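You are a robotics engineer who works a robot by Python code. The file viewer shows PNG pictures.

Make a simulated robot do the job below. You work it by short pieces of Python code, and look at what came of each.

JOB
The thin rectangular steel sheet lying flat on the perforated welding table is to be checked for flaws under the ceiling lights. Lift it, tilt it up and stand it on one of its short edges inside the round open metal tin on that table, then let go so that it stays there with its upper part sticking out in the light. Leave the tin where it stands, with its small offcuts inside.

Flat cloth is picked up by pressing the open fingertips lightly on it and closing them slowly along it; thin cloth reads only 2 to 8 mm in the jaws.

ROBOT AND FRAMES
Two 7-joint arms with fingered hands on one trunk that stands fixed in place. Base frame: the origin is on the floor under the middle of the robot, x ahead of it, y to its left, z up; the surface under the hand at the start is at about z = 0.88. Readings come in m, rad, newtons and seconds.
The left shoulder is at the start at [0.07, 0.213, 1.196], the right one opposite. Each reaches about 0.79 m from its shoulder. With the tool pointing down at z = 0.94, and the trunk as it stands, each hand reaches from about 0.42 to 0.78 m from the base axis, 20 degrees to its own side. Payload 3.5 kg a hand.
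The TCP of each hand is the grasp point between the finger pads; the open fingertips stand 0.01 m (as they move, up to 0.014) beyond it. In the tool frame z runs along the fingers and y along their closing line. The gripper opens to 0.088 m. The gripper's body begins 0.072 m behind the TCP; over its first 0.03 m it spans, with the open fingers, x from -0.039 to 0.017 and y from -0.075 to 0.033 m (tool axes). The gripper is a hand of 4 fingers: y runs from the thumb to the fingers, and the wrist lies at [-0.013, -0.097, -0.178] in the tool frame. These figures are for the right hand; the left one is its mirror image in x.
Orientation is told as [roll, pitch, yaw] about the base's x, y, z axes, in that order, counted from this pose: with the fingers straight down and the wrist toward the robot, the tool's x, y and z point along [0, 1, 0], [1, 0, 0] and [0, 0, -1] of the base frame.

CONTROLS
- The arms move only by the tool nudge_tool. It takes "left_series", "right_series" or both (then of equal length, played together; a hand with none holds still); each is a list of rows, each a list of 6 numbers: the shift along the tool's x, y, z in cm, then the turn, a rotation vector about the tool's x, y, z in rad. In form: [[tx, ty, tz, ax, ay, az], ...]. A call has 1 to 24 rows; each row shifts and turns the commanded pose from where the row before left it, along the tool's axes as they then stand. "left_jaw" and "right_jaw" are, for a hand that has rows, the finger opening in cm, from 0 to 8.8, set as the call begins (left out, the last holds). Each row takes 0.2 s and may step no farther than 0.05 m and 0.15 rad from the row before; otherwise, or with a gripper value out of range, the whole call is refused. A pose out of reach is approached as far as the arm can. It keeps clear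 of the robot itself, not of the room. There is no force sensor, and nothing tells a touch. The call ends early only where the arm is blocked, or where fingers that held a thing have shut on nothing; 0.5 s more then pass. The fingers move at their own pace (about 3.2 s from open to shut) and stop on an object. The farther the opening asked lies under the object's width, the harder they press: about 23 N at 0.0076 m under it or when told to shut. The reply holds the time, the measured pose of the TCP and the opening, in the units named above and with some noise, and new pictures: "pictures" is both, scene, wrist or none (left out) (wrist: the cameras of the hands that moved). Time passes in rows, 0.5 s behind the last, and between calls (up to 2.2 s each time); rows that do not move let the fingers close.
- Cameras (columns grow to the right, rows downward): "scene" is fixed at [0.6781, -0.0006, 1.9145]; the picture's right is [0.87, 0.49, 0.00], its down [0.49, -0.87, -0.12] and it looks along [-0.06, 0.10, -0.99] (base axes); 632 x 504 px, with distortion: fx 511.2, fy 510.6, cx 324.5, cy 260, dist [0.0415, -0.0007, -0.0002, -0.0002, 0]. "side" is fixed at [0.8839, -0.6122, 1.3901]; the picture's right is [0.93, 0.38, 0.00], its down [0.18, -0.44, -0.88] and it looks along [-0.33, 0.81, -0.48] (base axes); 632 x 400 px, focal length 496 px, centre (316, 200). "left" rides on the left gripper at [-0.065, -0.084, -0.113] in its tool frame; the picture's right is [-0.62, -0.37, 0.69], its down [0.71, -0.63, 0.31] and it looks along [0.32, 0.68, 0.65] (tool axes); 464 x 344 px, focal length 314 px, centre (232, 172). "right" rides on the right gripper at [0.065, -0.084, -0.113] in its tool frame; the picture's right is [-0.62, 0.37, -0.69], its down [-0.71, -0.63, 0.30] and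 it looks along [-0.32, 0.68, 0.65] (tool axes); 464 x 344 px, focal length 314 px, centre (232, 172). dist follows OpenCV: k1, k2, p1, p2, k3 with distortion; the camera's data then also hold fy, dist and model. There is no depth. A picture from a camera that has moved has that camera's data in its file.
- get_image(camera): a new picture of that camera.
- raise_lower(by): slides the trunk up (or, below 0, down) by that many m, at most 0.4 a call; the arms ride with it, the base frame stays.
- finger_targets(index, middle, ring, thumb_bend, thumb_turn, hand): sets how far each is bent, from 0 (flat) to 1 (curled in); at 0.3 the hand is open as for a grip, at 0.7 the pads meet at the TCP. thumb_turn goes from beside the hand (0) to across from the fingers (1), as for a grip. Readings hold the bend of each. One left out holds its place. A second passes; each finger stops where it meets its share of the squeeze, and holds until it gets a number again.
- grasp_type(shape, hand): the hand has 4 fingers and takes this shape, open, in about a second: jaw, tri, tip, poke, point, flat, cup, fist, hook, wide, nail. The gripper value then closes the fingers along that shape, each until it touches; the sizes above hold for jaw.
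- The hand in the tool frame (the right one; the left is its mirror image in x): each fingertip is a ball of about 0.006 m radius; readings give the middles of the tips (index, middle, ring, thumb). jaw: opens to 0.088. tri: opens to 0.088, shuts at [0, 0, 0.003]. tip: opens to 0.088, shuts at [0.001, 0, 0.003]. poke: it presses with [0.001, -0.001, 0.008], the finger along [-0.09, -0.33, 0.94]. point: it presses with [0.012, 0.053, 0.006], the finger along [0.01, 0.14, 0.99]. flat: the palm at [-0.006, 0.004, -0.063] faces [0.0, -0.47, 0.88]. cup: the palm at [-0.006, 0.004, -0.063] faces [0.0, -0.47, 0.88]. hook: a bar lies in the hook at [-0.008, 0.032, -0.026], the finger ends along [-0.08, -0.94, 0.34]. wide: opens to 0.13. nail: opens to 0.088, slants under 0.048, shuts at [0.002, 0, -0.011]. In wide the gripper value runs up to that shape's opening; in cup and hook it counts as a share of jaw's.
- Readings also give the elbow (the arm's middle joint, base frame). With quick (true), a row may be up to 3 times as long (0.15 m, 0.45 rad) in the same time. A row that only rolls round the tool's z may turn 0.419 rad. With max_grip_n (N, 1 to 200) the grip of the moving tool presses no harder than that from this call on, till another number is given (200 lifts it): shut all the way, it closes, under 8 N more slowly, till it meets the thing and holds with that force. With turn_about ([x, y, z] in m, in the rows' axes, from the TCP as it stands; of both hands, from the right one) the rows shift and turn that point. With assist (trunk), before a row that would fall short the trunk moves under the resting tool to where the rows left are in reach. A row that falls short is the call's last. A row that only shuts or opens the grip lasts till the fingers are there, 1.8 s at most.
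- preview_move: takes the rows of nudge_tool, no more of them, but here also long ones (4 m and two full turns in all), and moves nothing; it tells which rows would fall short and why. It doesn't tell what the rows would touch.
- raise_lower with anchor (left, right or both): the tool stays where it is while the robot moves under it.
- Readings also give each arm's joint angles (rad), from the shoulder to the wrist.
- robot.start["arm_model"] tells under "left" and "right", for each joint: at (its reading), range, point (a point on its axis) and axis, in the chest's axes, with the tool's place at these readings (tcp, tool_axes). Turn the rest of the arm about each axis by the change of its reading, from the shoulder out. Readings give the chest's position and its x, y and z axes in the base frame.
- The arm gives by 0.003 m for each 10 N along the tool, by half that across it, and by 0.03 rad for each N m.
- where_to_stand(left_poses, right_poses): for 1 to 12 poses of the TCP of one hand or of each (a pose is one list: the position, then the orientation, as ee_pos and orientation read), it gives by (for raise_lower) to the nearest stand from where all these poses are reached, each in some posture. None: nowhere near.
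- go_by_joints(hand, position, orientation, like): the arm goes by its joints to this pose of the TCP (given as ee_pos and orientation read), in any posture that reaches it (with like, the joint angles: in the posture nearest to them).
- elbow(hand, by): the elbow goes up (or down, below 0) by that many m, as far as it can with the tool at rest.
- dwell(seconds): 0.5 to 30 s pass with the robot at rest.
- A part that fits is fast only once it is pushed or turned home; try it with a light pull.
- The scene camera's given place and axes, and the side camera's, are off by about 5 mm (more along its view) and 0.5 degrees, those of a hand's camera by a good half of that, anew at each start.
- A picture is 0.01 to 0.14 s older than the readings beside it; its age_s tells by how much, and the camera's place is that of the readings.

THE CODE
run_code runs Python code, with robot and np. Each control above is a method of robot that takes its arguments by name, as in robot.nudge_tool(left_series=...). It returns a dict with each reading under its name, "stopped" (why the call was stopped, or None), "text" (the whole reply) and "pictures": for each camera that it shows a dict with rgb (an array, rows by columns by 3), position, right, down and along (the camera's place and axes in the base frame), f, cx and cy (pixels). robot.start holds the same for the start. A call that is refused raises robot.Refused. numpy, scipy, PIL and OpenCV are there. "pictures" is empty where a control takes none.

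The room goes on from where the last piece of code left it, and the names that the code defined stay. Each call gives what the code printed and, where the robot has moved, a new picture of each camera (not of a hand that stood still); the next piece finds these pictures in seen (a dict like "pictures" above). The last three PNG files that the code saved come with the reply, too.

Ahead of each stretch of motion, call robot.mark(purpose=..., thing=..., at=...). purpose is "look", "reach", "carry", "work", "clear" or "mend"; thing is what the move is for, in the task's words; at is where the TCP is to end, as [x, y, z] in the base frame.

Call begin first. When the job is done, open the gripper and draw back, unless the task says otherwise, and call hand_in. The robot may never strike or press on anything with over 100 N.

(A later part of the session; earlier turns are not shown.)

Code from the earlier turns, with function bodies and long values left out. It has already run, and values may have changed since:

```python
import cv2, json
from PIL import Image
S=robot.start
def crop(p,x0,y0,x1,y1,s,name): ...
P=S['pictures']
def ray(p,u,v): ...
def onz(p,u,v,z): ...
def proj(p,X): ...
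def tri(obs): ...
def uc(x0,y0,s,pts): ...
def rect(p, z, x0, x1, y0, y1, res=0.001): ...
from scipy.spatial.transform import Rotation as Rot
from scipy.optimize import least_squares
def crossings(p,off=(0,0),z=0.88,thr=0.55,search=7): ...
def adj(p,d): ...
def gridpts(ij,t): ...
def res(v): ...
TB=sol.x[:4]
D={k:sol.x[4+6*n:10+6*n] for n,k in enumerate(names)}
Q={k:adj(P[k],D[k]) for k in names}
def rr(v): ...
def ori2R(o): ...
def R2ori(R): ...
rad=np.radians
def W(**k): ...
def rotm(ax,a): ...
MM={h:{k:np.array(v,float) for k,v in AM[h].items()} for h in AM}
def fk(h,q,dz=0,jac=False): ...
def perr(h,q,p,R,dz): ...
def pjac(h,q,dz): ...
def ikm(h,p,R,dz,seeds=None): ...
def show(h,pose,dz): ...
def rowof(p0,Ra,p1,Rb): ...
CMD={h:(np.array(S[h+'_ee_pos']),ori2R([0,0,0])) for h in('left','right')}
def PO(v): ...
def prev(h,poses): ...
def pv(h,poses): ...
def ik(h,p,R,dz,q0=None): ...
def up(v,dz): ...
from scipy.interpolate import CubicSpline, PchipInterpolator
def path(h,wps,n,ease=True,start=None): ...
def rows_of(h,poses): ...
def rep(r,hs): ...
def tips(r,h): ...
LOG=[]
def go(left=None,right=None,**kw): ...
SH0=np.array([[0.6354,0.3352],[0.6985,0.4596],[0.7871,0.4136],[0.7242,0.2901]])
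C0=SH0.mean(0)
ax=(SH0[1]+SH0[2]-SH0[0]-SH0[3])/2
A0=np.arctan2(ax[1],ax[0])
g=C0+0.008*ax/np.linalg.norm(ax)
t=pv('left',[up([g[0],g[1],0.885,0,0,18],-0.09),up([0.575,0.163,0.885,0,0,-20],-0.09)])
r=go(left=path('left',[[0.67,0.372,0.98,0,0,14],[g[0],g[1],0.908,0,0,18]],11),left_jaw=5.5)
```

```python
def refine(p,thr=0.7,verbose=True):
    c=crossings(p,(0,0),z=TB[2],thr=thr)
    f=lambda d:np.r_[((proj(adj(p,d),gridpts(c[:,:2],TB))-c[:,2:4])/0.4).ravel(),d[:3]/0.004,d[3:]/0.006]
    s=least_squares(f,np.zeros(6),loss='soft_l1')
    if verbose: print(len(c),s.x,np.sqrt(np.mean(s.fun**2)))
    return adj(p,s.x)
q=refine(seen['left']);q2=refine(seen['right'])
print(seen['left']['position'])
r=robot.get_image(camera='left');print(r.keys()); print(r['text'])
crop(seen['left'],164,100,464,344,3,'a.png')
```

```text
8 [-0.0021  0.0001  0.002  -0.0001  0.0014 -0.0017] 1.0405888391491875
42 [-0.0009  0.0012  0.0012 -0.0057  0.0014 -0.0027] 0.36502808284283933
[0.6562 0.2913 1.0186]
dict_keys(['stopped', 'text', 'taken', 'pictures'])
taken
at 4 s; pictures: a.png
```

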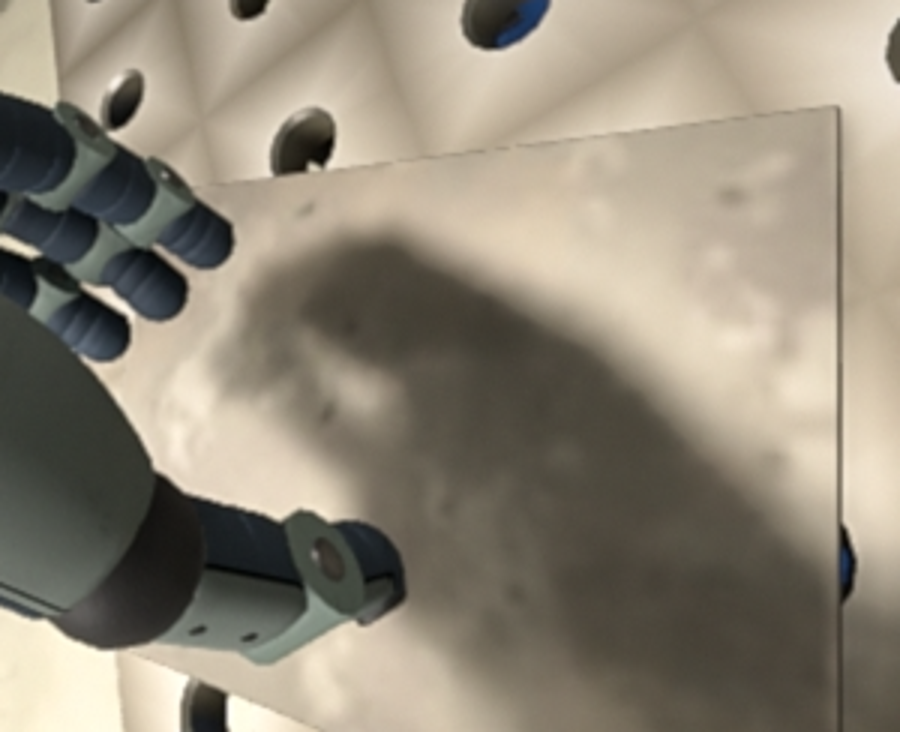

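```python
r=go(left=[PO([g[0],g[1],z,0,0,18]) for z in (0.901,0.894,0.890,0.888)])
print(tips(r,'left'))
```

```text
t 5.6 stopped None chest [0.0026, 0.0013, 1.1052]
left pos [0.7165, 0.3814, 0.8908] cmd [0.7149 0.3818 0.888 ] ori [ 0.2 -0.3 17.9] cmd [ 0.  0. 18.] gap 0.0538
  bend [0.45, 0.46, 0.45, 0.47, 0.99] tips [[-0.0051, 0.0332, 0.0035], [0.0095, 0.0326, 0.0027], [0.0225, 0.0341, -0.0002], [0.0006, -0.0337, 0.002]] q [1.775, 0.389, 0.695, 0.557, 0.675, -0.342, -0.726] elbow [0.349, 0.3083, 1.1382]
[[0.7497 0.3868 0.8874]
 [0.7446 0.4005 0.8883]
 [0.742  0.4133 0.8913]
 [0.6843 0.3716 0.8886]]
at 6 s; pictures: scene, left, side
```

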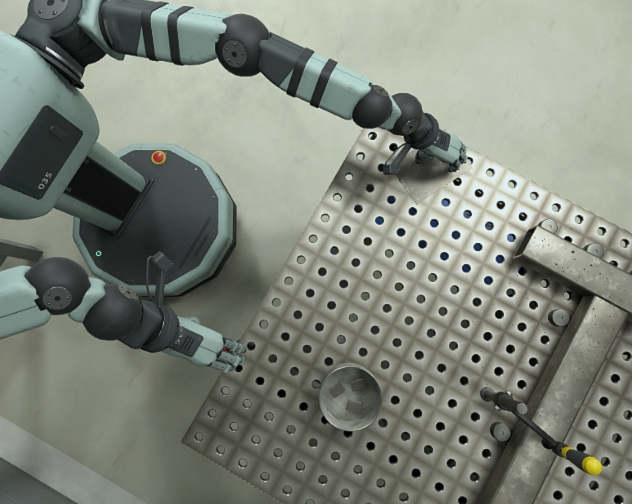

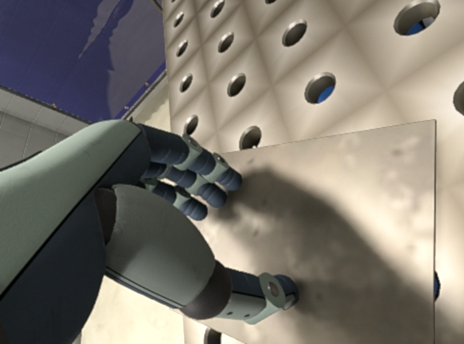

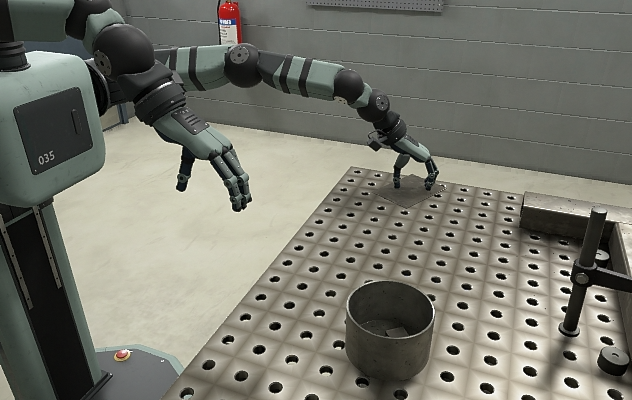

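```python
C1=np.array([0.569,0.16]);A1=rad(25)
def dragpose(s,z=0.8875):
    c=C0+(C1-C0)*s;a=A0+(A1-A0)*s;p=c+0.008*np.array([np.cos(a),np.sin(a)])
    return PO([p[0],p[1],z,0,0,18+np.degrees(a-A0)])
robot.mark(purpose='work',thing='steel sheet',at=[float(v) for v in dragpose(1)[0]])
r=go(left=[dragpose(s) for s in (0.015,0.045,0.085,0.12,0.14)])
print(tips(r,'left'))
```

```text
t 7.1 stopped None chest [0.0025, 0.0014, 1.1056]
left pos [0.6967, 0.3531, 0.8923] cmd [0.6956 0.3513 0.8875] ori [-0.2  0.1 12.8] cmd [ 0.   0.  12.7] gap 0.0452
  bend [0.49, 0.47, 0.45, 0.49, 1.0] tips [[-0.0046, 0.0294, 0.0048], [0.0088, 0.032, 0.0027], [0.0225, 0.0341, -0.0002], [0.0009, -0.0263, 0.0027]] q [1.869, 0.52, 0.815, 0.883, 0.714, -0.161, -0.787] elbow [0.3317, 0.3392, 1.1657]
[[0.7264 0.3551 0.8875]
 [0.726  0.3687 0.8895]
 [0.725  0.3826 0.8924]
 [0.6708 0.3482 0.8896]]
at 7 s; pictures: scene, left, side
```

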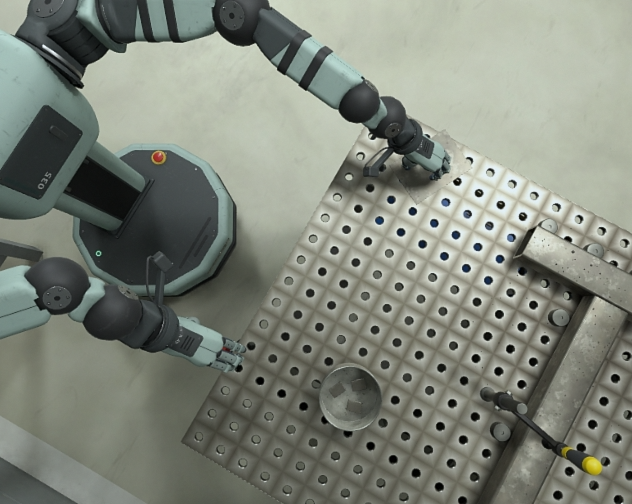

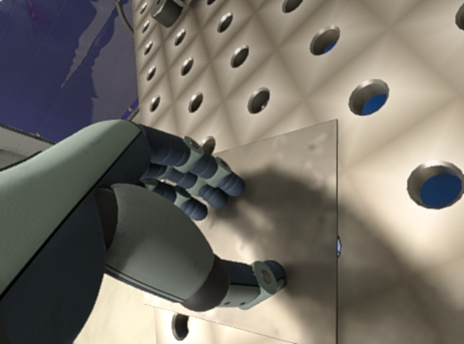

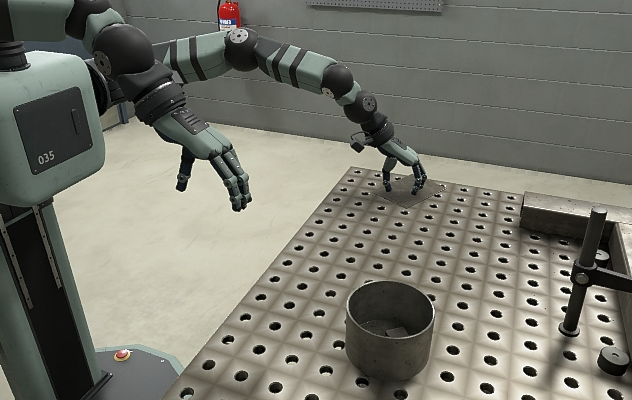

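```python
crop(seen['left'],164,110,364,330,5,'a.png')
crop(seen['side'],350,130,460,215,9,'b.png')
Image.fromarray(np.hstack([rect(Q['scene'],0.88,0.58,0.83,0.25,0.5,0.0005),rect(adj(seen['scene'],D['scene']),0.88,0.58,0.83,0.25,0.5,0.0005)])).save('c.png')
```

```text
at 7 s; pictures: a.png, b.png, c.png
```

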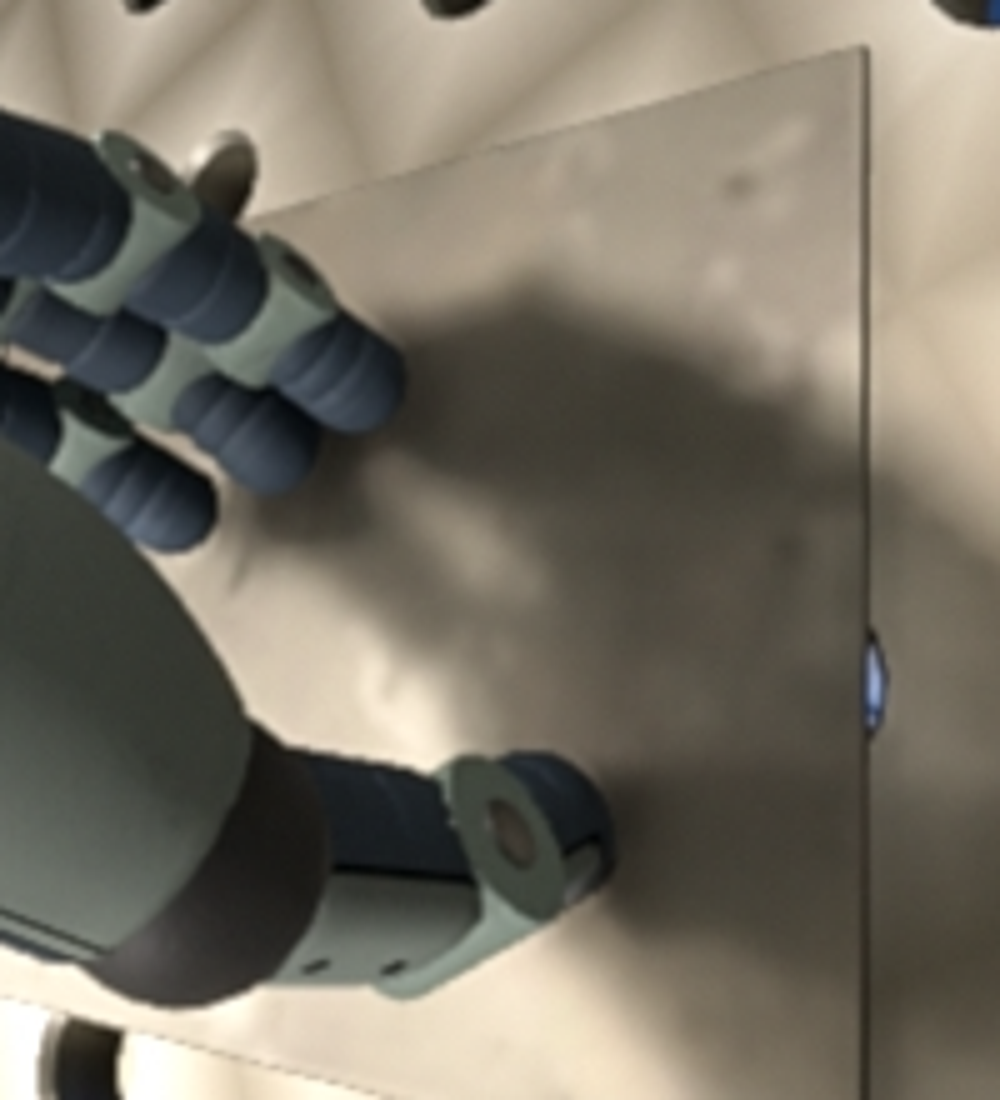

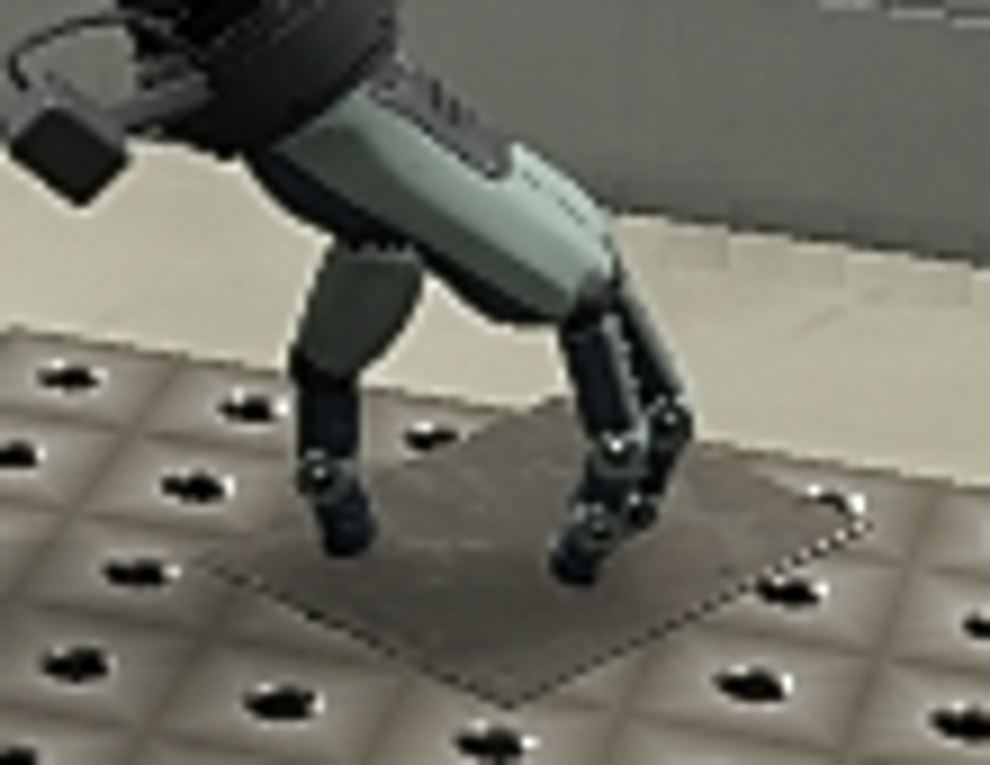

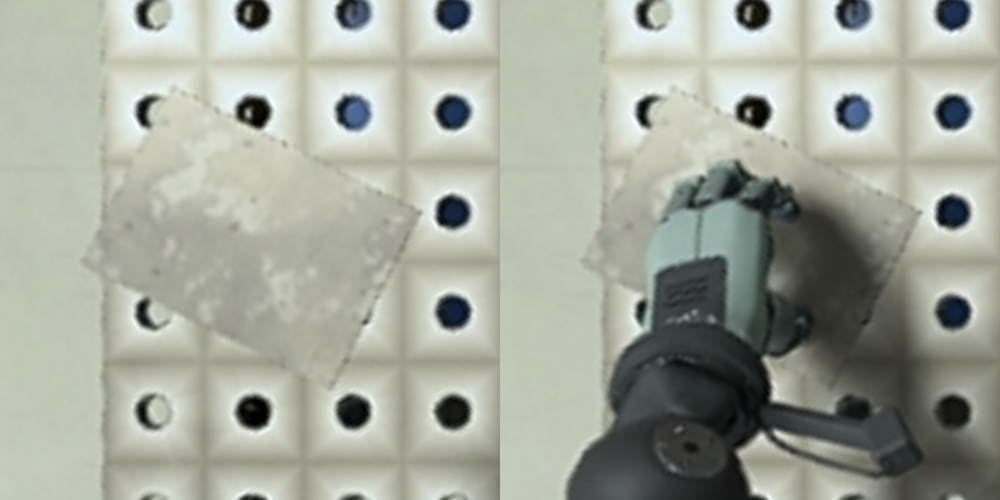

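```python
crop(seen['side'],165,130,265,220,10,'a.png')
pr=robot.get_image(camera='right')['pictures']['right']
crop(pr,220,120,340,220,8,'b.png')
crop(P['side'],255,0,345,65,10,'c.png')
qn=refine(seen['left'])
def toolpose_from_cam(pc,pn,r,h):
    Rc=np.array([pc['right'],pc['down'],pc['along']]).T;Rn=np.array([pn['right'],pn['down'],pn['along']]).T
    Rt=ori2R(r[h+'_orientation']);pt=np.array(r[h+'_ee_pos'])
    M=Rc@Rn.T;return pc['position']+M@(pt-pn['position']),M@Rt
for c in (q,qn):
    p_,R_=toolpose_from_cam(c,Q['left'],S,'left');print(p_,np.degrees(R2ori(R_)))
```

```text
8 [-0.0022  0.0005 -0.0004  0.0008 -0.0001 -0.0007] 0.2459795002246142
[0.715  0.3809 0.9079] [ 0.2812 -0.005  17.9869]
[0.6951 0.3523 0.892 ] [-0.1013 -0.1412 12.755 ]
at 7 s; pictures: a.png, b.png, c.png
```

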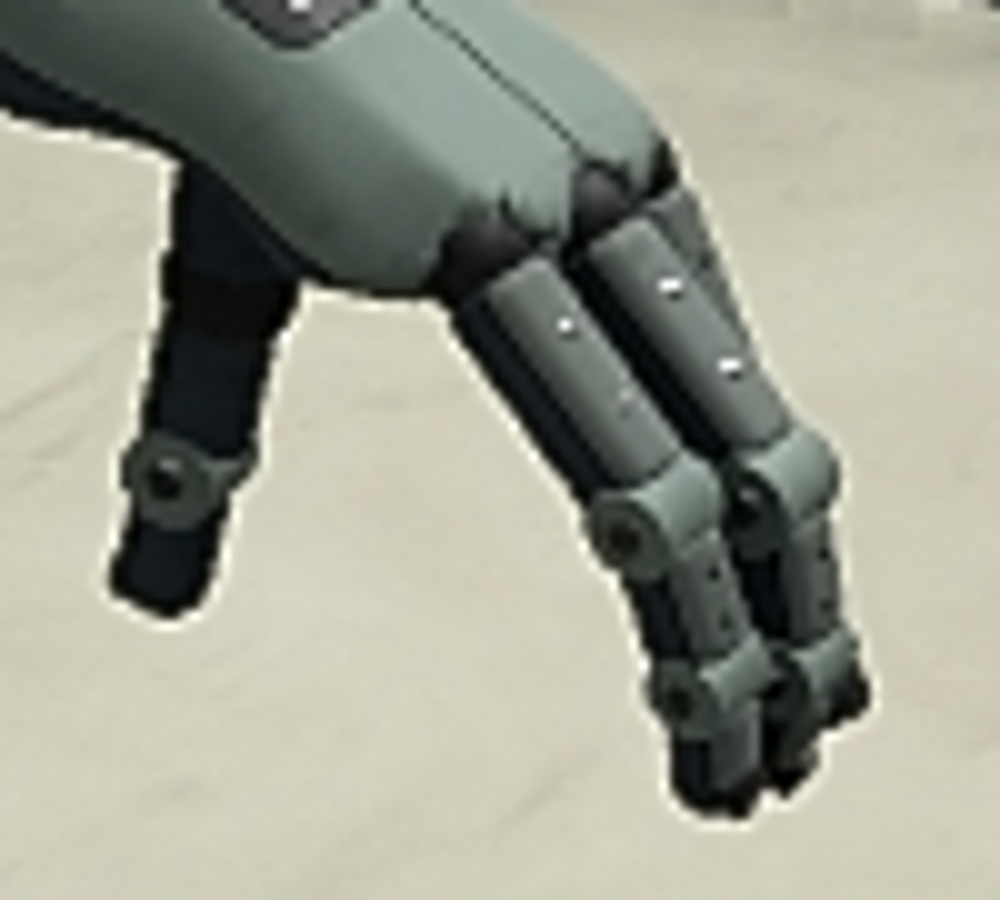

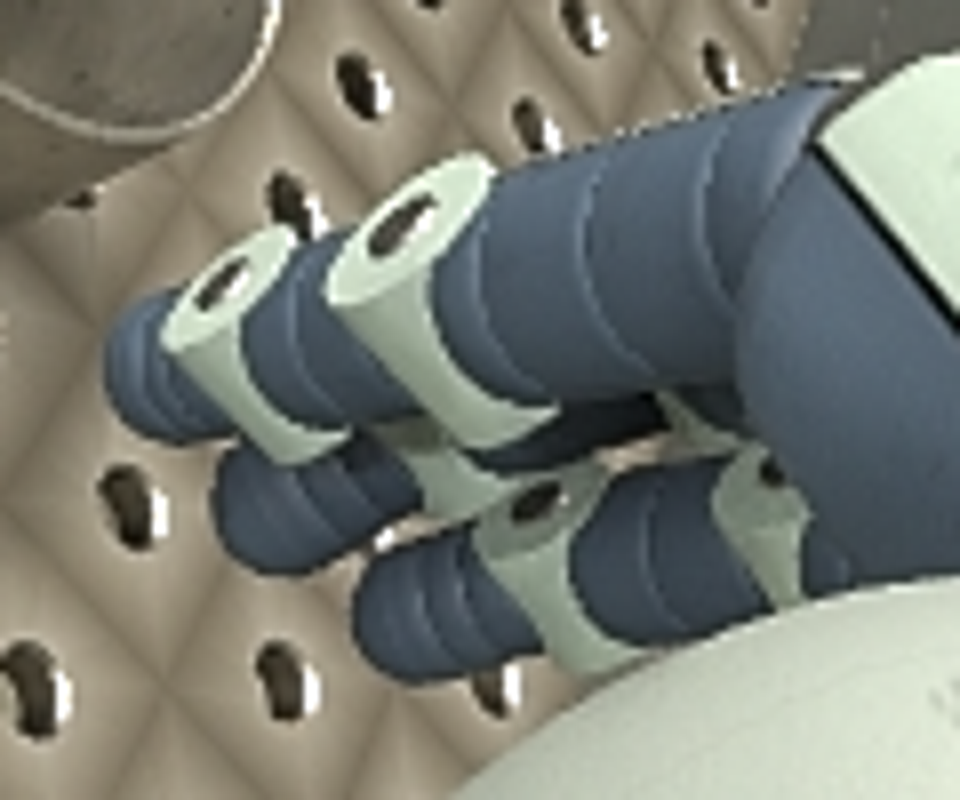

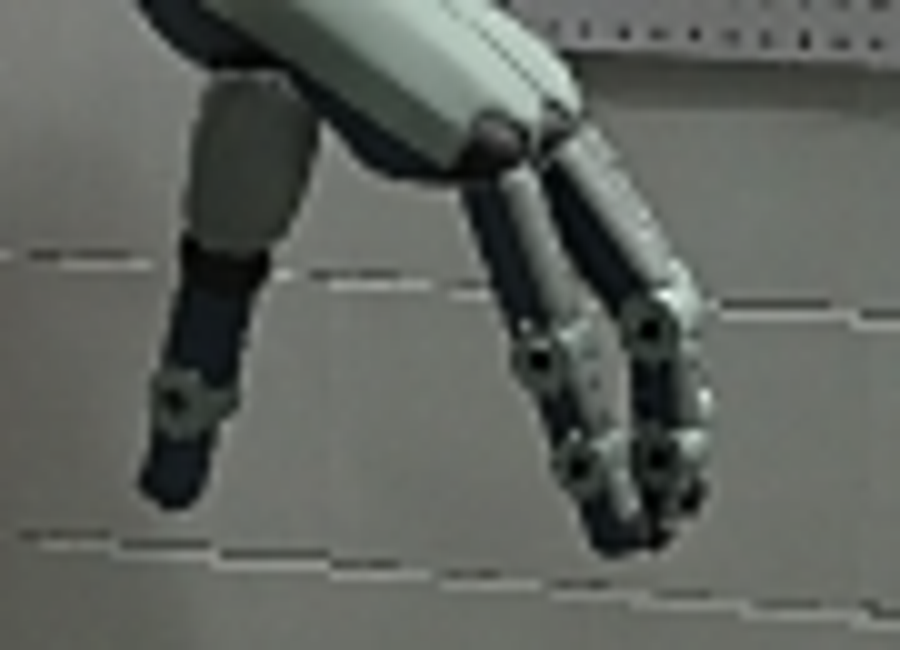

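```python
for yaw in (22,25,28): print(yaw,pv('left',[[C0[0],C0[1],0.902,0,0,yaw],[C0[0],C0[1],0.875,0,0,yaw]]))
YW=25
robot.mark(purpose='mend',thing='steel sheet',at=[float(C0[0]),float(C0[1]),0.885])
r=go(left=path('left',[[0.697,0.354,0.900,0,0,14],[C0[0],C0[1],0.902,0,0,YW]],5),left_jaw=8.8)
r=robot.grasp_type(shape='wide',hand='left');rep(r,['left']);print(tips(r,'left'))
```

```text
22 every row is in reach
25 every row is in reach
28 every row is in reach
t 8.7 stopped None chest [0.0041, 0.0013, 1.1069]
left pos [0.7152, 0.3745, 0.8996] cmd [0.7113 0.3746 0.902 ] ori [-0.1  0.1 25. ] cmd [ 0.  0. 25.] gap 0.082
  bend [0.3, 0.3, 0.3, 0.36, 0.97] tips [[-0.0046, 0.0495, 0.0022], [0.0091, 0.0501, 0.003], [0.0229, 0.0496, -0.0004], [0.0001, -0.0503, -0.0001]] q [1.784, 0.358, 0.763, 0.543, 0.808, -0.271, -0.679] elbow [0.3522, 0.2971, 1.1453]
t 10.0 stopped None chest [0.0042, 0.0013, 1.1069]
left pos [0.7152, 0.3744, 0.8996] cmd [0.7113 0.3746 0.902 ] ori [-0.1  0.1 25. ] cmd [ 0.  0. 25.] gap 0.1278
  bend [0.14, 0.17, 0.16, 0.0, 1.0] tips [[-0.0053, 0.0686, -0.0113], [0.0085, 0.0681, -0.009], [0.0228, 0.0674, -0.0109], [-0.0006, -0.0701, -0.0125]] q [1.785, 0.36, 0.763, 0.545, 0.808, -0.269, -0.679] elbow [0.3522, 0.2971, 1.1453]
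[[0.7796 0.3987 0.9108]
 [0.7733 0.4109 0.9085]
 [0.7666 0.4236 0.9104]
 [0.6519 0.3442 0.9122]]
at 10 s; pictures: scene, left, side
```

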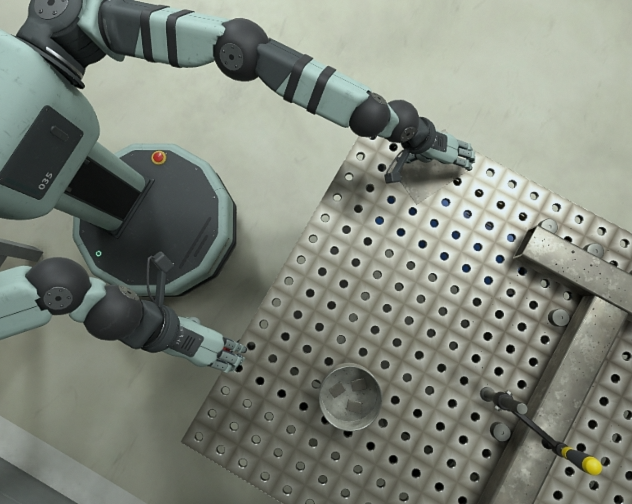

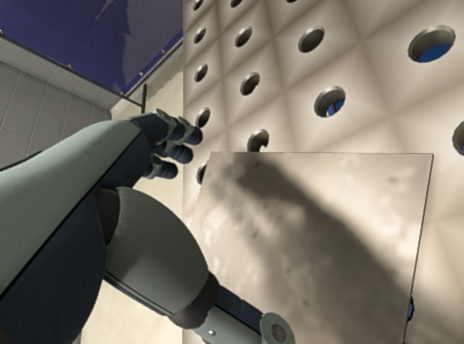

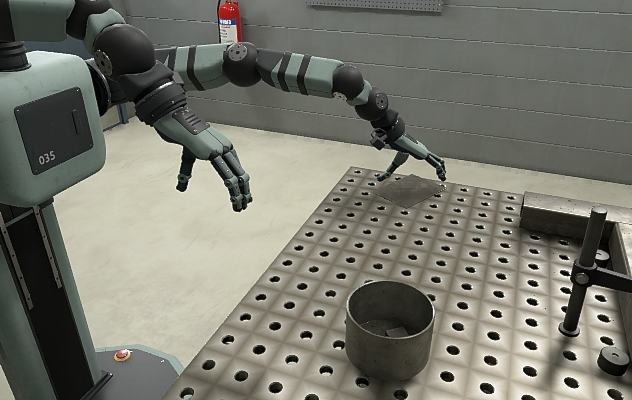

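```python
G0=C0+[-0.002,0]
r=go(left=[PO([G0[0],G0[1],z,0,0,YW]) for z in (0.899,0.896,0.894)],left_jaw=11.0)
T=tips(r,'left');print(T)
dzp=np.mean([T[:3,2].min()-0.887,T[3,2]-0.888]);print(dzp)
ZP=0.894-dzp-0.004;print(ZP)
assert 0.87<ZP<0.893
r=go(left=[PO([G0[0],G0[1],z,0,0,YW]) for z in np.linspace(0.894,ZP,4)[1:]])
print(tips(r,'left'))
```

```text
t 11.9 stopped None chest [0.0039, 0.0014, 1.1069]
left pos [0.7097, 0.3739, 0.894] cmd [0.7093 0.3746 0.894 ] ori [-0.1 -0.1 25. ] cmd [ 0.  0. 25.] gap 0.1085
  bend [0.22, 0.23, 0.21, 0.0, 1.0] tips [[-0.0052, 0.0601, -0.0049], [0.0082, 0.0602, -0.0028], [0.0233, 0.0621, -0.0062], [-0.0005, -0.0615, -0.0042]] q [1.806, 0.403, 0.789, 0.646, 0.81, -0.202, -0.663] elbow [0.3468, 0.3096, 1.149]
[[0.7663 0.3946 0.899 ]
 [0.7608 0.4068 0.8968]
 [0.7561 0.4213 0.9002]
 [0.6542 0.3474 0.8981]]
0.009991641259097628
0.8800083587409024
t 12.8 stopped None chest [0.0027, 0.0005, 1.1057]
left pos [0.7097, 0.3743, 0.8839] cmd [0.7093 0.3746 0.88  ] ori [-0.1 -0.3 25.1] cmd [ 0.  0. 25.] gap 0.1108
  bend [0.23, 0.23, 0.21, 0.0, 1.0] tips [[-0.005, 0.0608, -0.0049], [0.0091, 0.0607, -0.0042], [0.0233, 0.0621, -0.0062], [0.0001, -0.0609, -0.0048]] q [1.785, 0.408, 0.791, 0.654, 0.787, -0.182, -0.653] elbow [0.3454, 0.3114, 1.1452]
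[[0.7669 0.3956 0.8892]
 [0.7608 0.4083 0.8885]
 [0.756  0.4217 0.8904]
 [0.6545 0.3486 0.8883]]
at 13 s; pictures: scene, left, side
```

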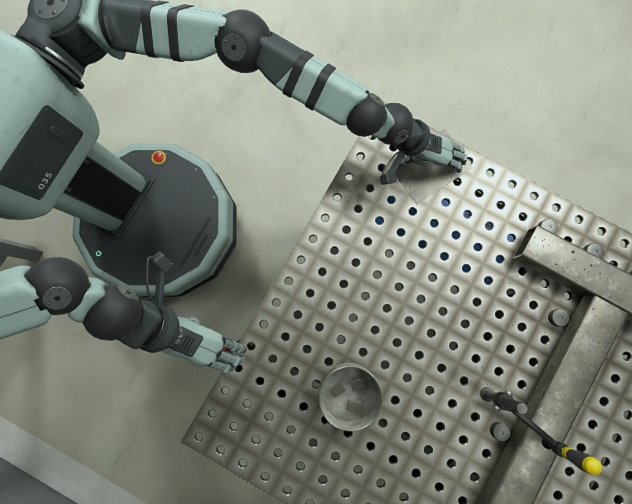

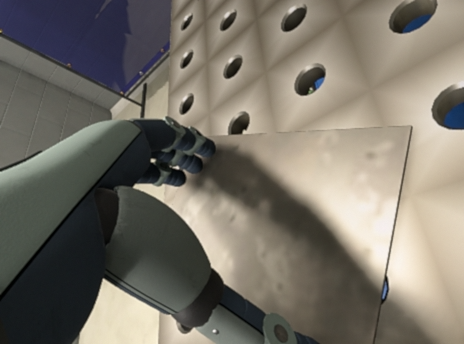

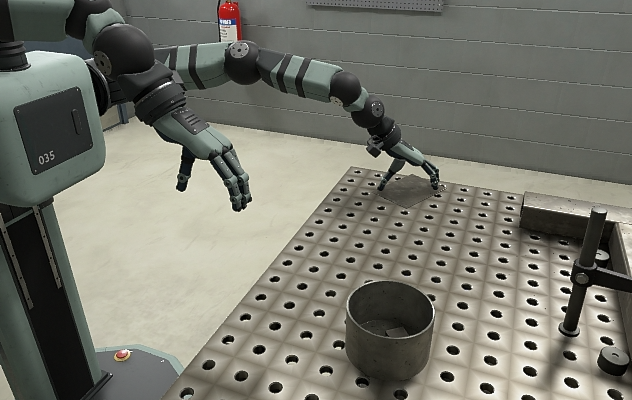

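```python
before=dict(seen)
def dragpose(s,z=None):
    c=G0+(C1-C0)*s;a=A0+(A1-A0)*s
    return PO([c[0],c[1],ZP if z is None else z,0,0,YW+np.degrees(a-A0)])
robot.mark(purpose='work',thing='steel sheet',at=[float(v) for v in dragpose(1)[0]])
r=go(left=[dragpose(s) for s in (0.015,0.04,0.06)])
print(tips(r,'left'))
Image.fromarray(np.hstack([rect(adj(b['scene'],D['scene']),0.88,0.58,0.83,0.25,0.5,0.0005) for b in (before,seen)])).save('c.png')
```

```text
t 13.9 stopped None chest [0.003, 0.0008, 1.1056]
left pos [0.6994, 0.3628, 0.8832] cmd [0.7008 0.3617 0.88  ] ori [-0.1 -0.4 22.9] cmd [ 0.   0.  22.7] gap 0.1118
  bend [0.23, 0.21, 0.21, 0.0, 1.0] tips [[-0.005, 0.0608, -0.0049], [0.0101, 0.0633, -0.0041], [0.0233, 0.0621, -0.0062], [0.0001, -0.0609, -0.0048]] q [1.833, 0.466, 0.812, 0.815, 0.782, -0.105, -0.644] elbow [0.3374, 0.3258, 1.1571]
[[0.7573 0.3818 0.8885]
 [0.7538 0.3967 0.8877]
 [0.7475 0.4084 0.8898]
 [0.6432 0.3392 0.8876]]
at 14 s; pictures: scene, left, side, c.png
```

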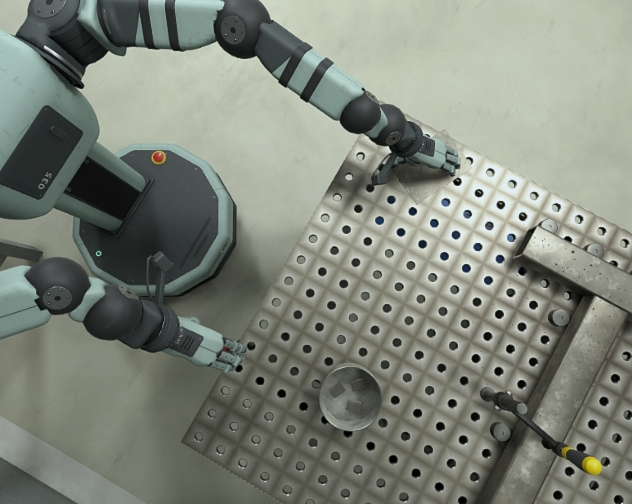

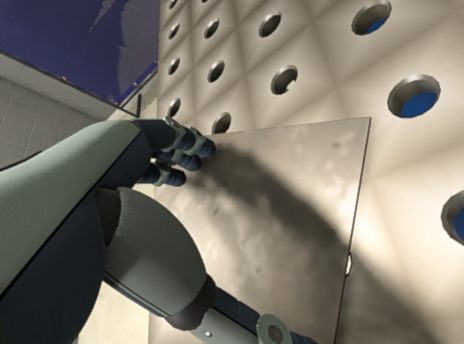

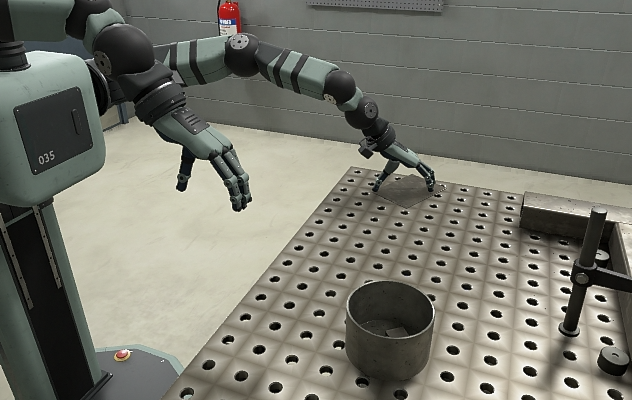

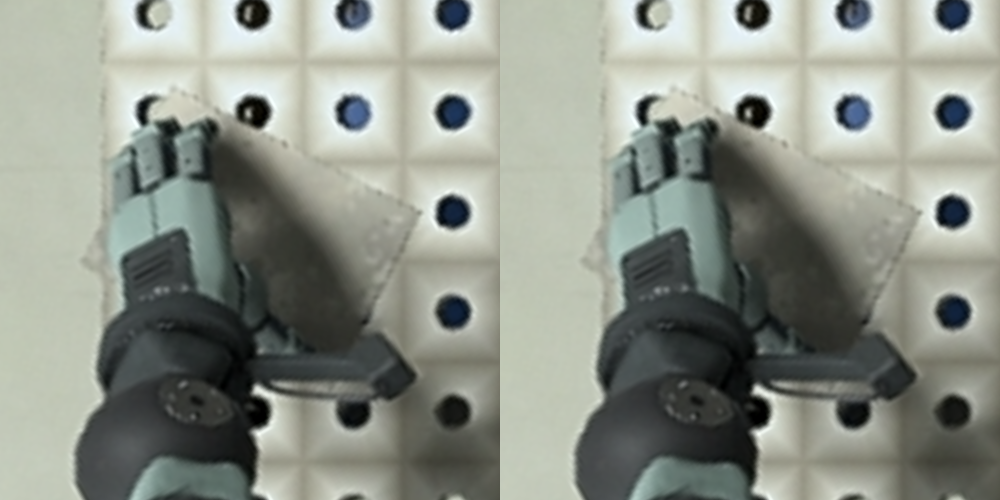

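```python
def sheet_corners(c,a,z=0.880,L=0.14,Wd=0.10):
    u=np.array([np.cos(a),np.sin(a),0]);v=np.array([-np.sin(a),np.cos(a),0]);c=np.r_[c[:2],z]
    return np.array([c+su*L/2*u+sv*Wd/2*v for su,sv in((-1,1),(1,1),(1,-1),(-1,-1))])
def topview(p,box,res=0.0005,z=0.880,polys=(),pts=()):
    im=rect(p,z,*box,res).copy()
    f=lambda X:(int(round((box[3]-X[1])/res)),int(round((box[1]-X[0])/res)))
    for pl in polys:
        for X in pl: cv2.drawMarker(im,f(X),(255,0,0),cv2.MARKER_CROSS,9,1)
    for X in pts: cv2.circle(im,f(X),int(0.006/res),(0,255,0),1)
    return im
TU=np.array([[-0.0052,0.0601,-0.0049],[0.0082,0.0602,-0.0028],[0.0233,0.0621,-0.0062],[-0.0005,-0.0615,-0.0042]])
FM=TU[1:3].mean(0)
def hookpose(c,a,gap=0,lift=0,pitch=-1.2,alpha=-8,roll=-14,v=-0.006):
    R=ori2R([rad(roll),rad(pitch),a+rad(alpha)])
    u=np.array([np.cos(a),np.sin(a)]);w=np.array([-np.sin(a),np.cos(a)])
    f=np.r_[c+u*(0.0745+gap)+w*v,0.887-0.0025+lift]
    return (f-R@FM,R)
hp=hookpose(C0,A0,gap=0.004);TT=hp[0]+TU@hp[1].T;print(hp[0],TT)
ss=np.linspace(0,1,201);AA=A0+(rad(26)-A0)*ss**1.6;hd=AA+rad(5)
dxy=-np.cumsum(np.c_[np.cos(hd),np.sin(hd)],0);dxy-=dxy[0];dxy*=(0.569-C0[0])/dxy[-1,0];CC=C0+dxy;print(CC[-1],np.linalg.norm(np.diff(CC,axis=0),axis=1).sum())
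print(pv('left',[(CMD['left'][0]+[0,0,0.014],CMD['left'][1]),hookpose(C0,A0,0.004,0.012),hp]+[hookpose(CC[i],AA[i]) for i in (40,80,120,160,200)]))
box=(0.60,0.82,0.27,0.49)
ql=refine(seen['left'])
Image.fromarray(np.hstack([topview(c,box,0.0004,polys=[sheet_corners(C0,A0)],pts=TT) for c in (adj(seen['scene'],D['scene']),ql)])).save('c.png')
```

```text
[0.7306 0.3824 0.8827] [[0.7681 0.4293 0.8899]
 [0.758  0.4367 0.8847]
 [0.7464 0.4471 0.8843]
 [0.6949 0.3322 0.8856]]
[0.569  0.1806] 0.24523111254980773
every row is in reach
4 [-0.0023 -0.0011 -0.0003  0.0017 -0.0014 -0.0009] 0.29391720150407286
at 14 s; pictures: scene, side, c.png
```

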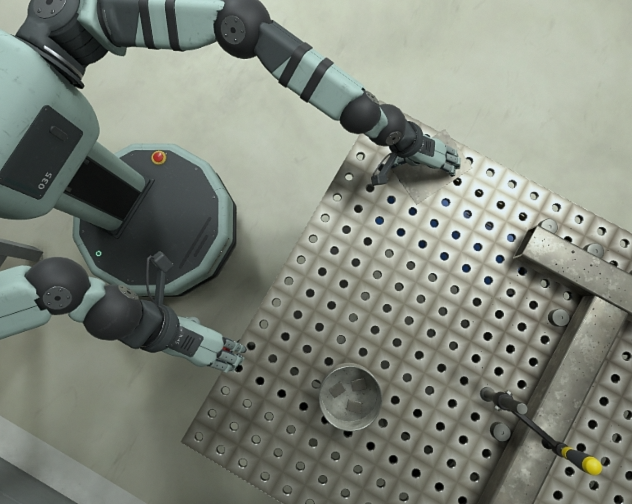

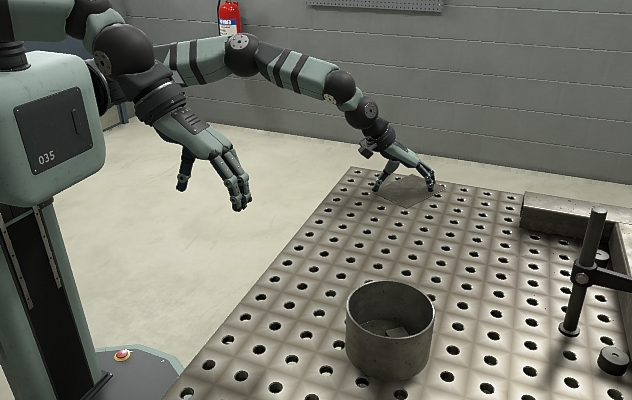

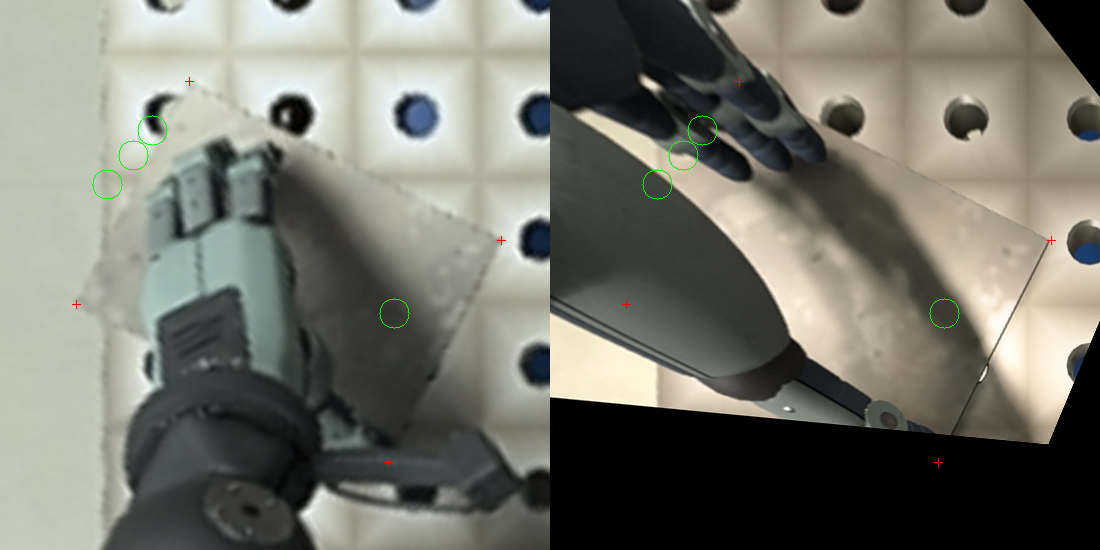

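```python
hookpose.__defaults__=(0,0,-1.2,-9,-14,-0.010)
AA=A0+(rad(26)-A0)*ss**1.9;hd=AA+rad(6)
dxy=-np.cumsum(np.c_[np.cos(hd),np.sin(hd)],0);dxy-=dxy[0];dxy*=(0.569-C0[0])/dxy[-1,0];CC=C0+dxy;print(CC[-1],np.linalg.norm(np.diff(CC,axis=0),axis=1).sum())
hp=hookpose(C0,A0,0.004)
robot.mark(purpose='mend',thing='steel sheet',at=[float(v) for v in hp[0]])
ps=path('left',[(CMD['left'][0]+[0.001,0.001,0.015],CMD['left'][1]),hookpose(C0,A0,0.004,0.014)],8)+[hookpose(C0,A0,0.004,l) for l in (0.007,0.002,0)]
r=go(left=ps);T=tips(r,'left');print(T)
print((T[:,:2]-C0)@np.array([np.cos(A0),np.sin(A0)]))
```

```text
[0.569  0.1618] 0.26087227893424947
Traceback (most recent call last):
  File "code23", line 8, in <module>
    r=go(left=ps);T=tips(r,'left');print(T)
  File "code13", line 31, in go
    r=robot.nudge_tool(**a,**kw)
Refused: row 6 steps farther than a row can; nothing moved
at 14 s; pictures: scene, side
```

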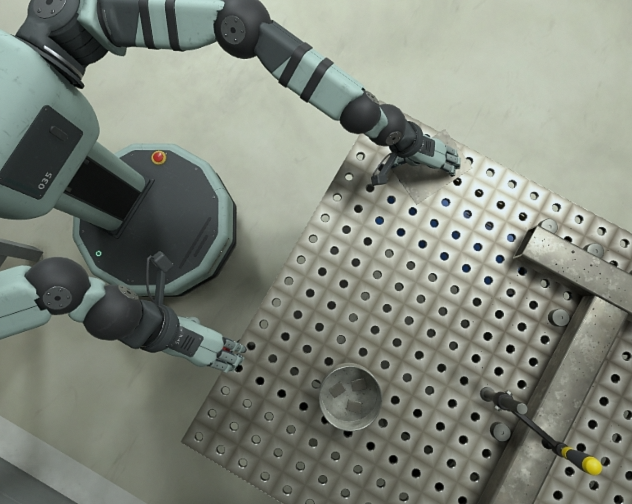

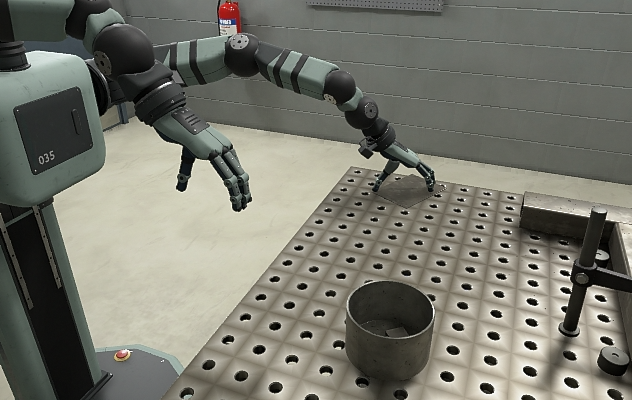

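```python
def path(h,wps,n,ease=True,start=None):
    ps=[start or CMD[h]]+[PO(v) if len(v)==6 else v for v in wps]
    Rr=ps[0][1];sc_=np.array([1,1,1,.3,.3,.3])
    X=np.array([np.r_[p,Rot.from_matrix(R@Rr.T).as_rotvec()] for p,R in ps])
    d=np.r_[0,np.cumsum(np.linalg.norm(np.diff(X,axis=0)*sc_,axis=1)+1e-9)];d/=d[-1]
    f=PchipInterpolator(d,X);t=np.linspace(0,1,400)
    L=np.r_[0,np.cumsum(np.linalg.norm(np.diff(f(t),axis=0)*sc_,axis=1))];L/=L[-1]
    v=np.ones(n)
    if ease and n>=4:
        k=max(1,min(3,n//3)); ramp=(np.arange(k)+0.6)/(k+0.6); v[:k]=ramp;v[-k:]=ramp[::-1]
    s=np.interp(np.cumsum(v)/v.sum(),L,t)
    return [(x[:3],Rot.from_rotvec(x[3:]).as_matrix()@Rr) for x in f(s)]
ps=path('left',[(CMD['left'][0]+[0.001,0.001,0.015],CMD['left'][1]),hookpose(C0,A0,0.004,0.014)],9)+[hookpose(C0,A0,0.004,l) for l in (0.007,0.002,0)]
r=go(left=ps);T=tips(r,'left');print(T)
print((T[:,:2]-C0)@np.array([np.cos(A0),np.sin(A0)]))
```

```text
t 17.5 stopped None chest [0.0031, 0.0001, 1.1055]
left pos [0.7331, 0.3789, 0.8839] cmd [0.7332 0.381  0.8827] ori [-13.8  -1.3  53.9] cmd [-14.   -1.2  54.1] gap 0.1119
  bend [0.23, 0.23, 0.21, 0.0, 1.0] tips [[-0.005, 0.0608, -0.0049], [0.0094, 0.0607, -0.0037], [0.0233, 0.0621, -0.0062], [-0.0009, -0.0626, -0.0052]] q [1.67, 0.237, 0.656, 0.347, 0.826, -0.271, -0.093] elbow [0.3627, 0.2666, 1.1122]
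[[0.7718 0.4257 0.8912]
 [0.7608 0.4338 0.8866]
 [0.7502 0.4432 0.8858]
 [0.6958 0.3285 0.8877]]
[ 0.073   0.0752  0.0788 -0.0482]
at 18 s; pictures: scene, left, side
```

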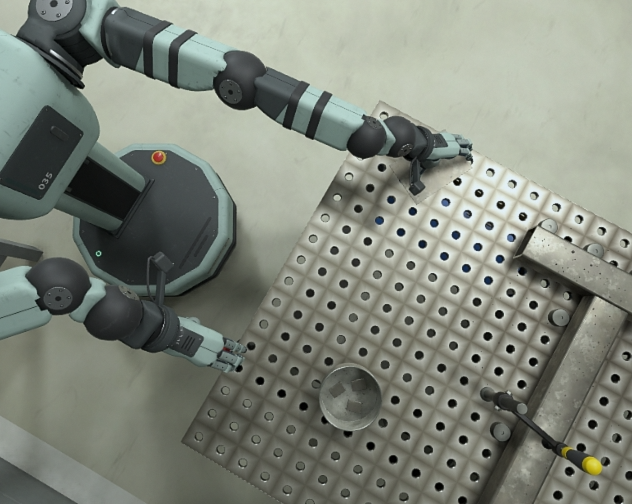

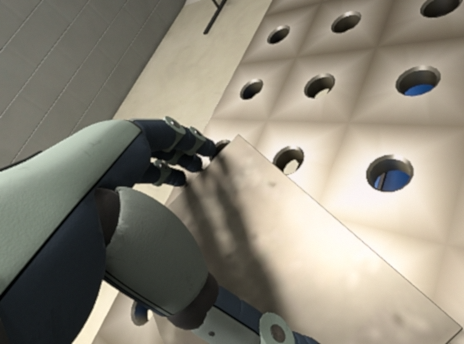

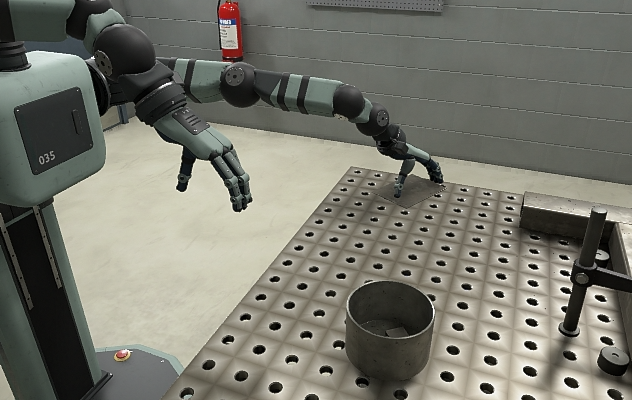

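```python
crop(seen['left'],130,100,270,220,7,'a.png')
robot.mark(purpose='work',thing='steel sheet',at=[float(v) for v in hookpose(CC[-1],AA[-1])[0]])
r=go(left=[hookpose(CC[i],AA[i],0,-0.0004) for i in (0,4,9,14,17)],pictures='both');T=tips(r,'left');print(T)
def chk(r,c,a,T):
    box=(c[0]-0.11,c[0]+0.11,c[1]-0.11,c[1]+0.11);pc=r['pictures']
    cams=[adj(pc['scene'],D['scene']),adj(pc['side'],D['side'])]+[adj(pc[h],D[h]) for h in('left','right') if h in pc]
    Image.fromarray(np.hstack([topview(c_,box,0.0004,polys=[sheet_corners(c,a)],pts=T) for c_ in cams])).save('c.png')
chk(r,CC[17],AA[17],T)
```

```text
t 19.0 stopped None chest [0.0028, 0.0, 1.1055]
left pos [0.7229, 0.3567, 0.8837] cmd [0.7234 0.3566 0.8823] ori [-13.9  -1.5  54. ] cmd [-14.   -1.2  53.7] gap 0.1112
  bend [0.23, 0.23, 0.21, 0.0, 1.0] tips [[-0.005, 0.0608, -0.0049], [0.0103, 0.0604, -0.0048], [0.0231, 0.0621, -0.0075], [-0.0005, -0.0607, -0.0054]] q [1.765, 0.321, 0.78, 0.637, 0.887, -0.056, -0.052] elbow [0.3547, 0.2869, 1.1422]
[[0.7615 0.4036 0.8913]
 [0.7494 0.412  0.8875]
 [0.7398 0.4211 0.8871]
 [0.6865 0.308  0.8874]]
Traceback (most recent call last):
  File "code25", line 9, in <module>
    chk(r,CC[17],AA[17],T)
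    ~~~^^^^^^^^^^^^^^^^^^^
  File "code25", line 7, in chk
    cams=[adj(pc['scene'],D['scene']),adj(pc['side'],D['side'])]+[adj(pc[h],D[h]) for h in('left','right') if h in pc]
                                          ~~^^^^^^^^
KeyError: 'side'
at 19 s; pictures: scene, left, side, a.png
```

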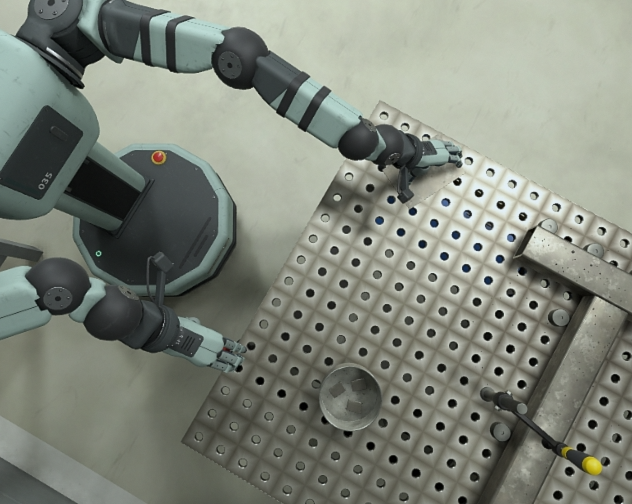

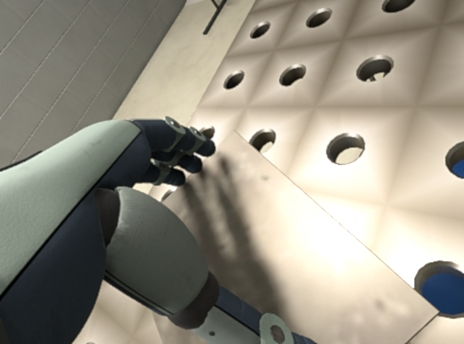

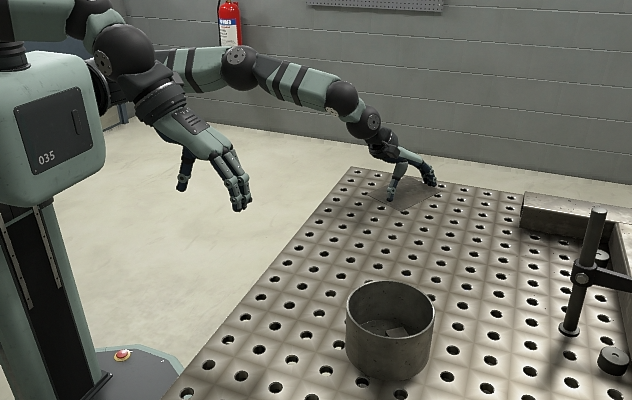

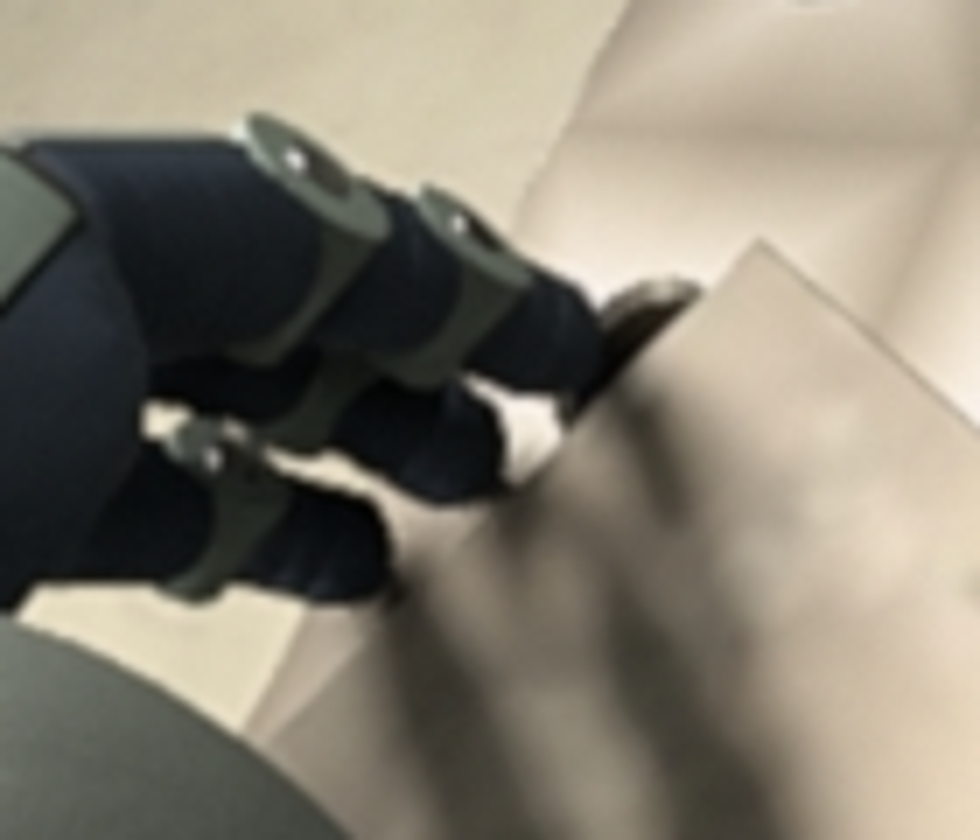

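```python
def grab(*ks): return {k:robot.get_image(camera=k)['pictures'][k] for k in ks}
def chk(c,a,T,h='left'):
    global pc
    box=(c[0]-0.11,c[0]+0.11,c[1]-0.11,c[1]+0.11);pc=grab('scene','side',h)
    cams=[adj(pc[k],D[k]) for k in pc]
    Image.fromarray(np.hstack([topview(c_,box,0.0004,polys=[sheet_corners(c,a)],pts=T) for c_ in cams])).save('c.png')
chk(CC[17],AA[17],T)
crop(pc['left'],130,100,270,220,7,'a.png')
```

```text
at 19 s; pictures: c.png, a.png
```

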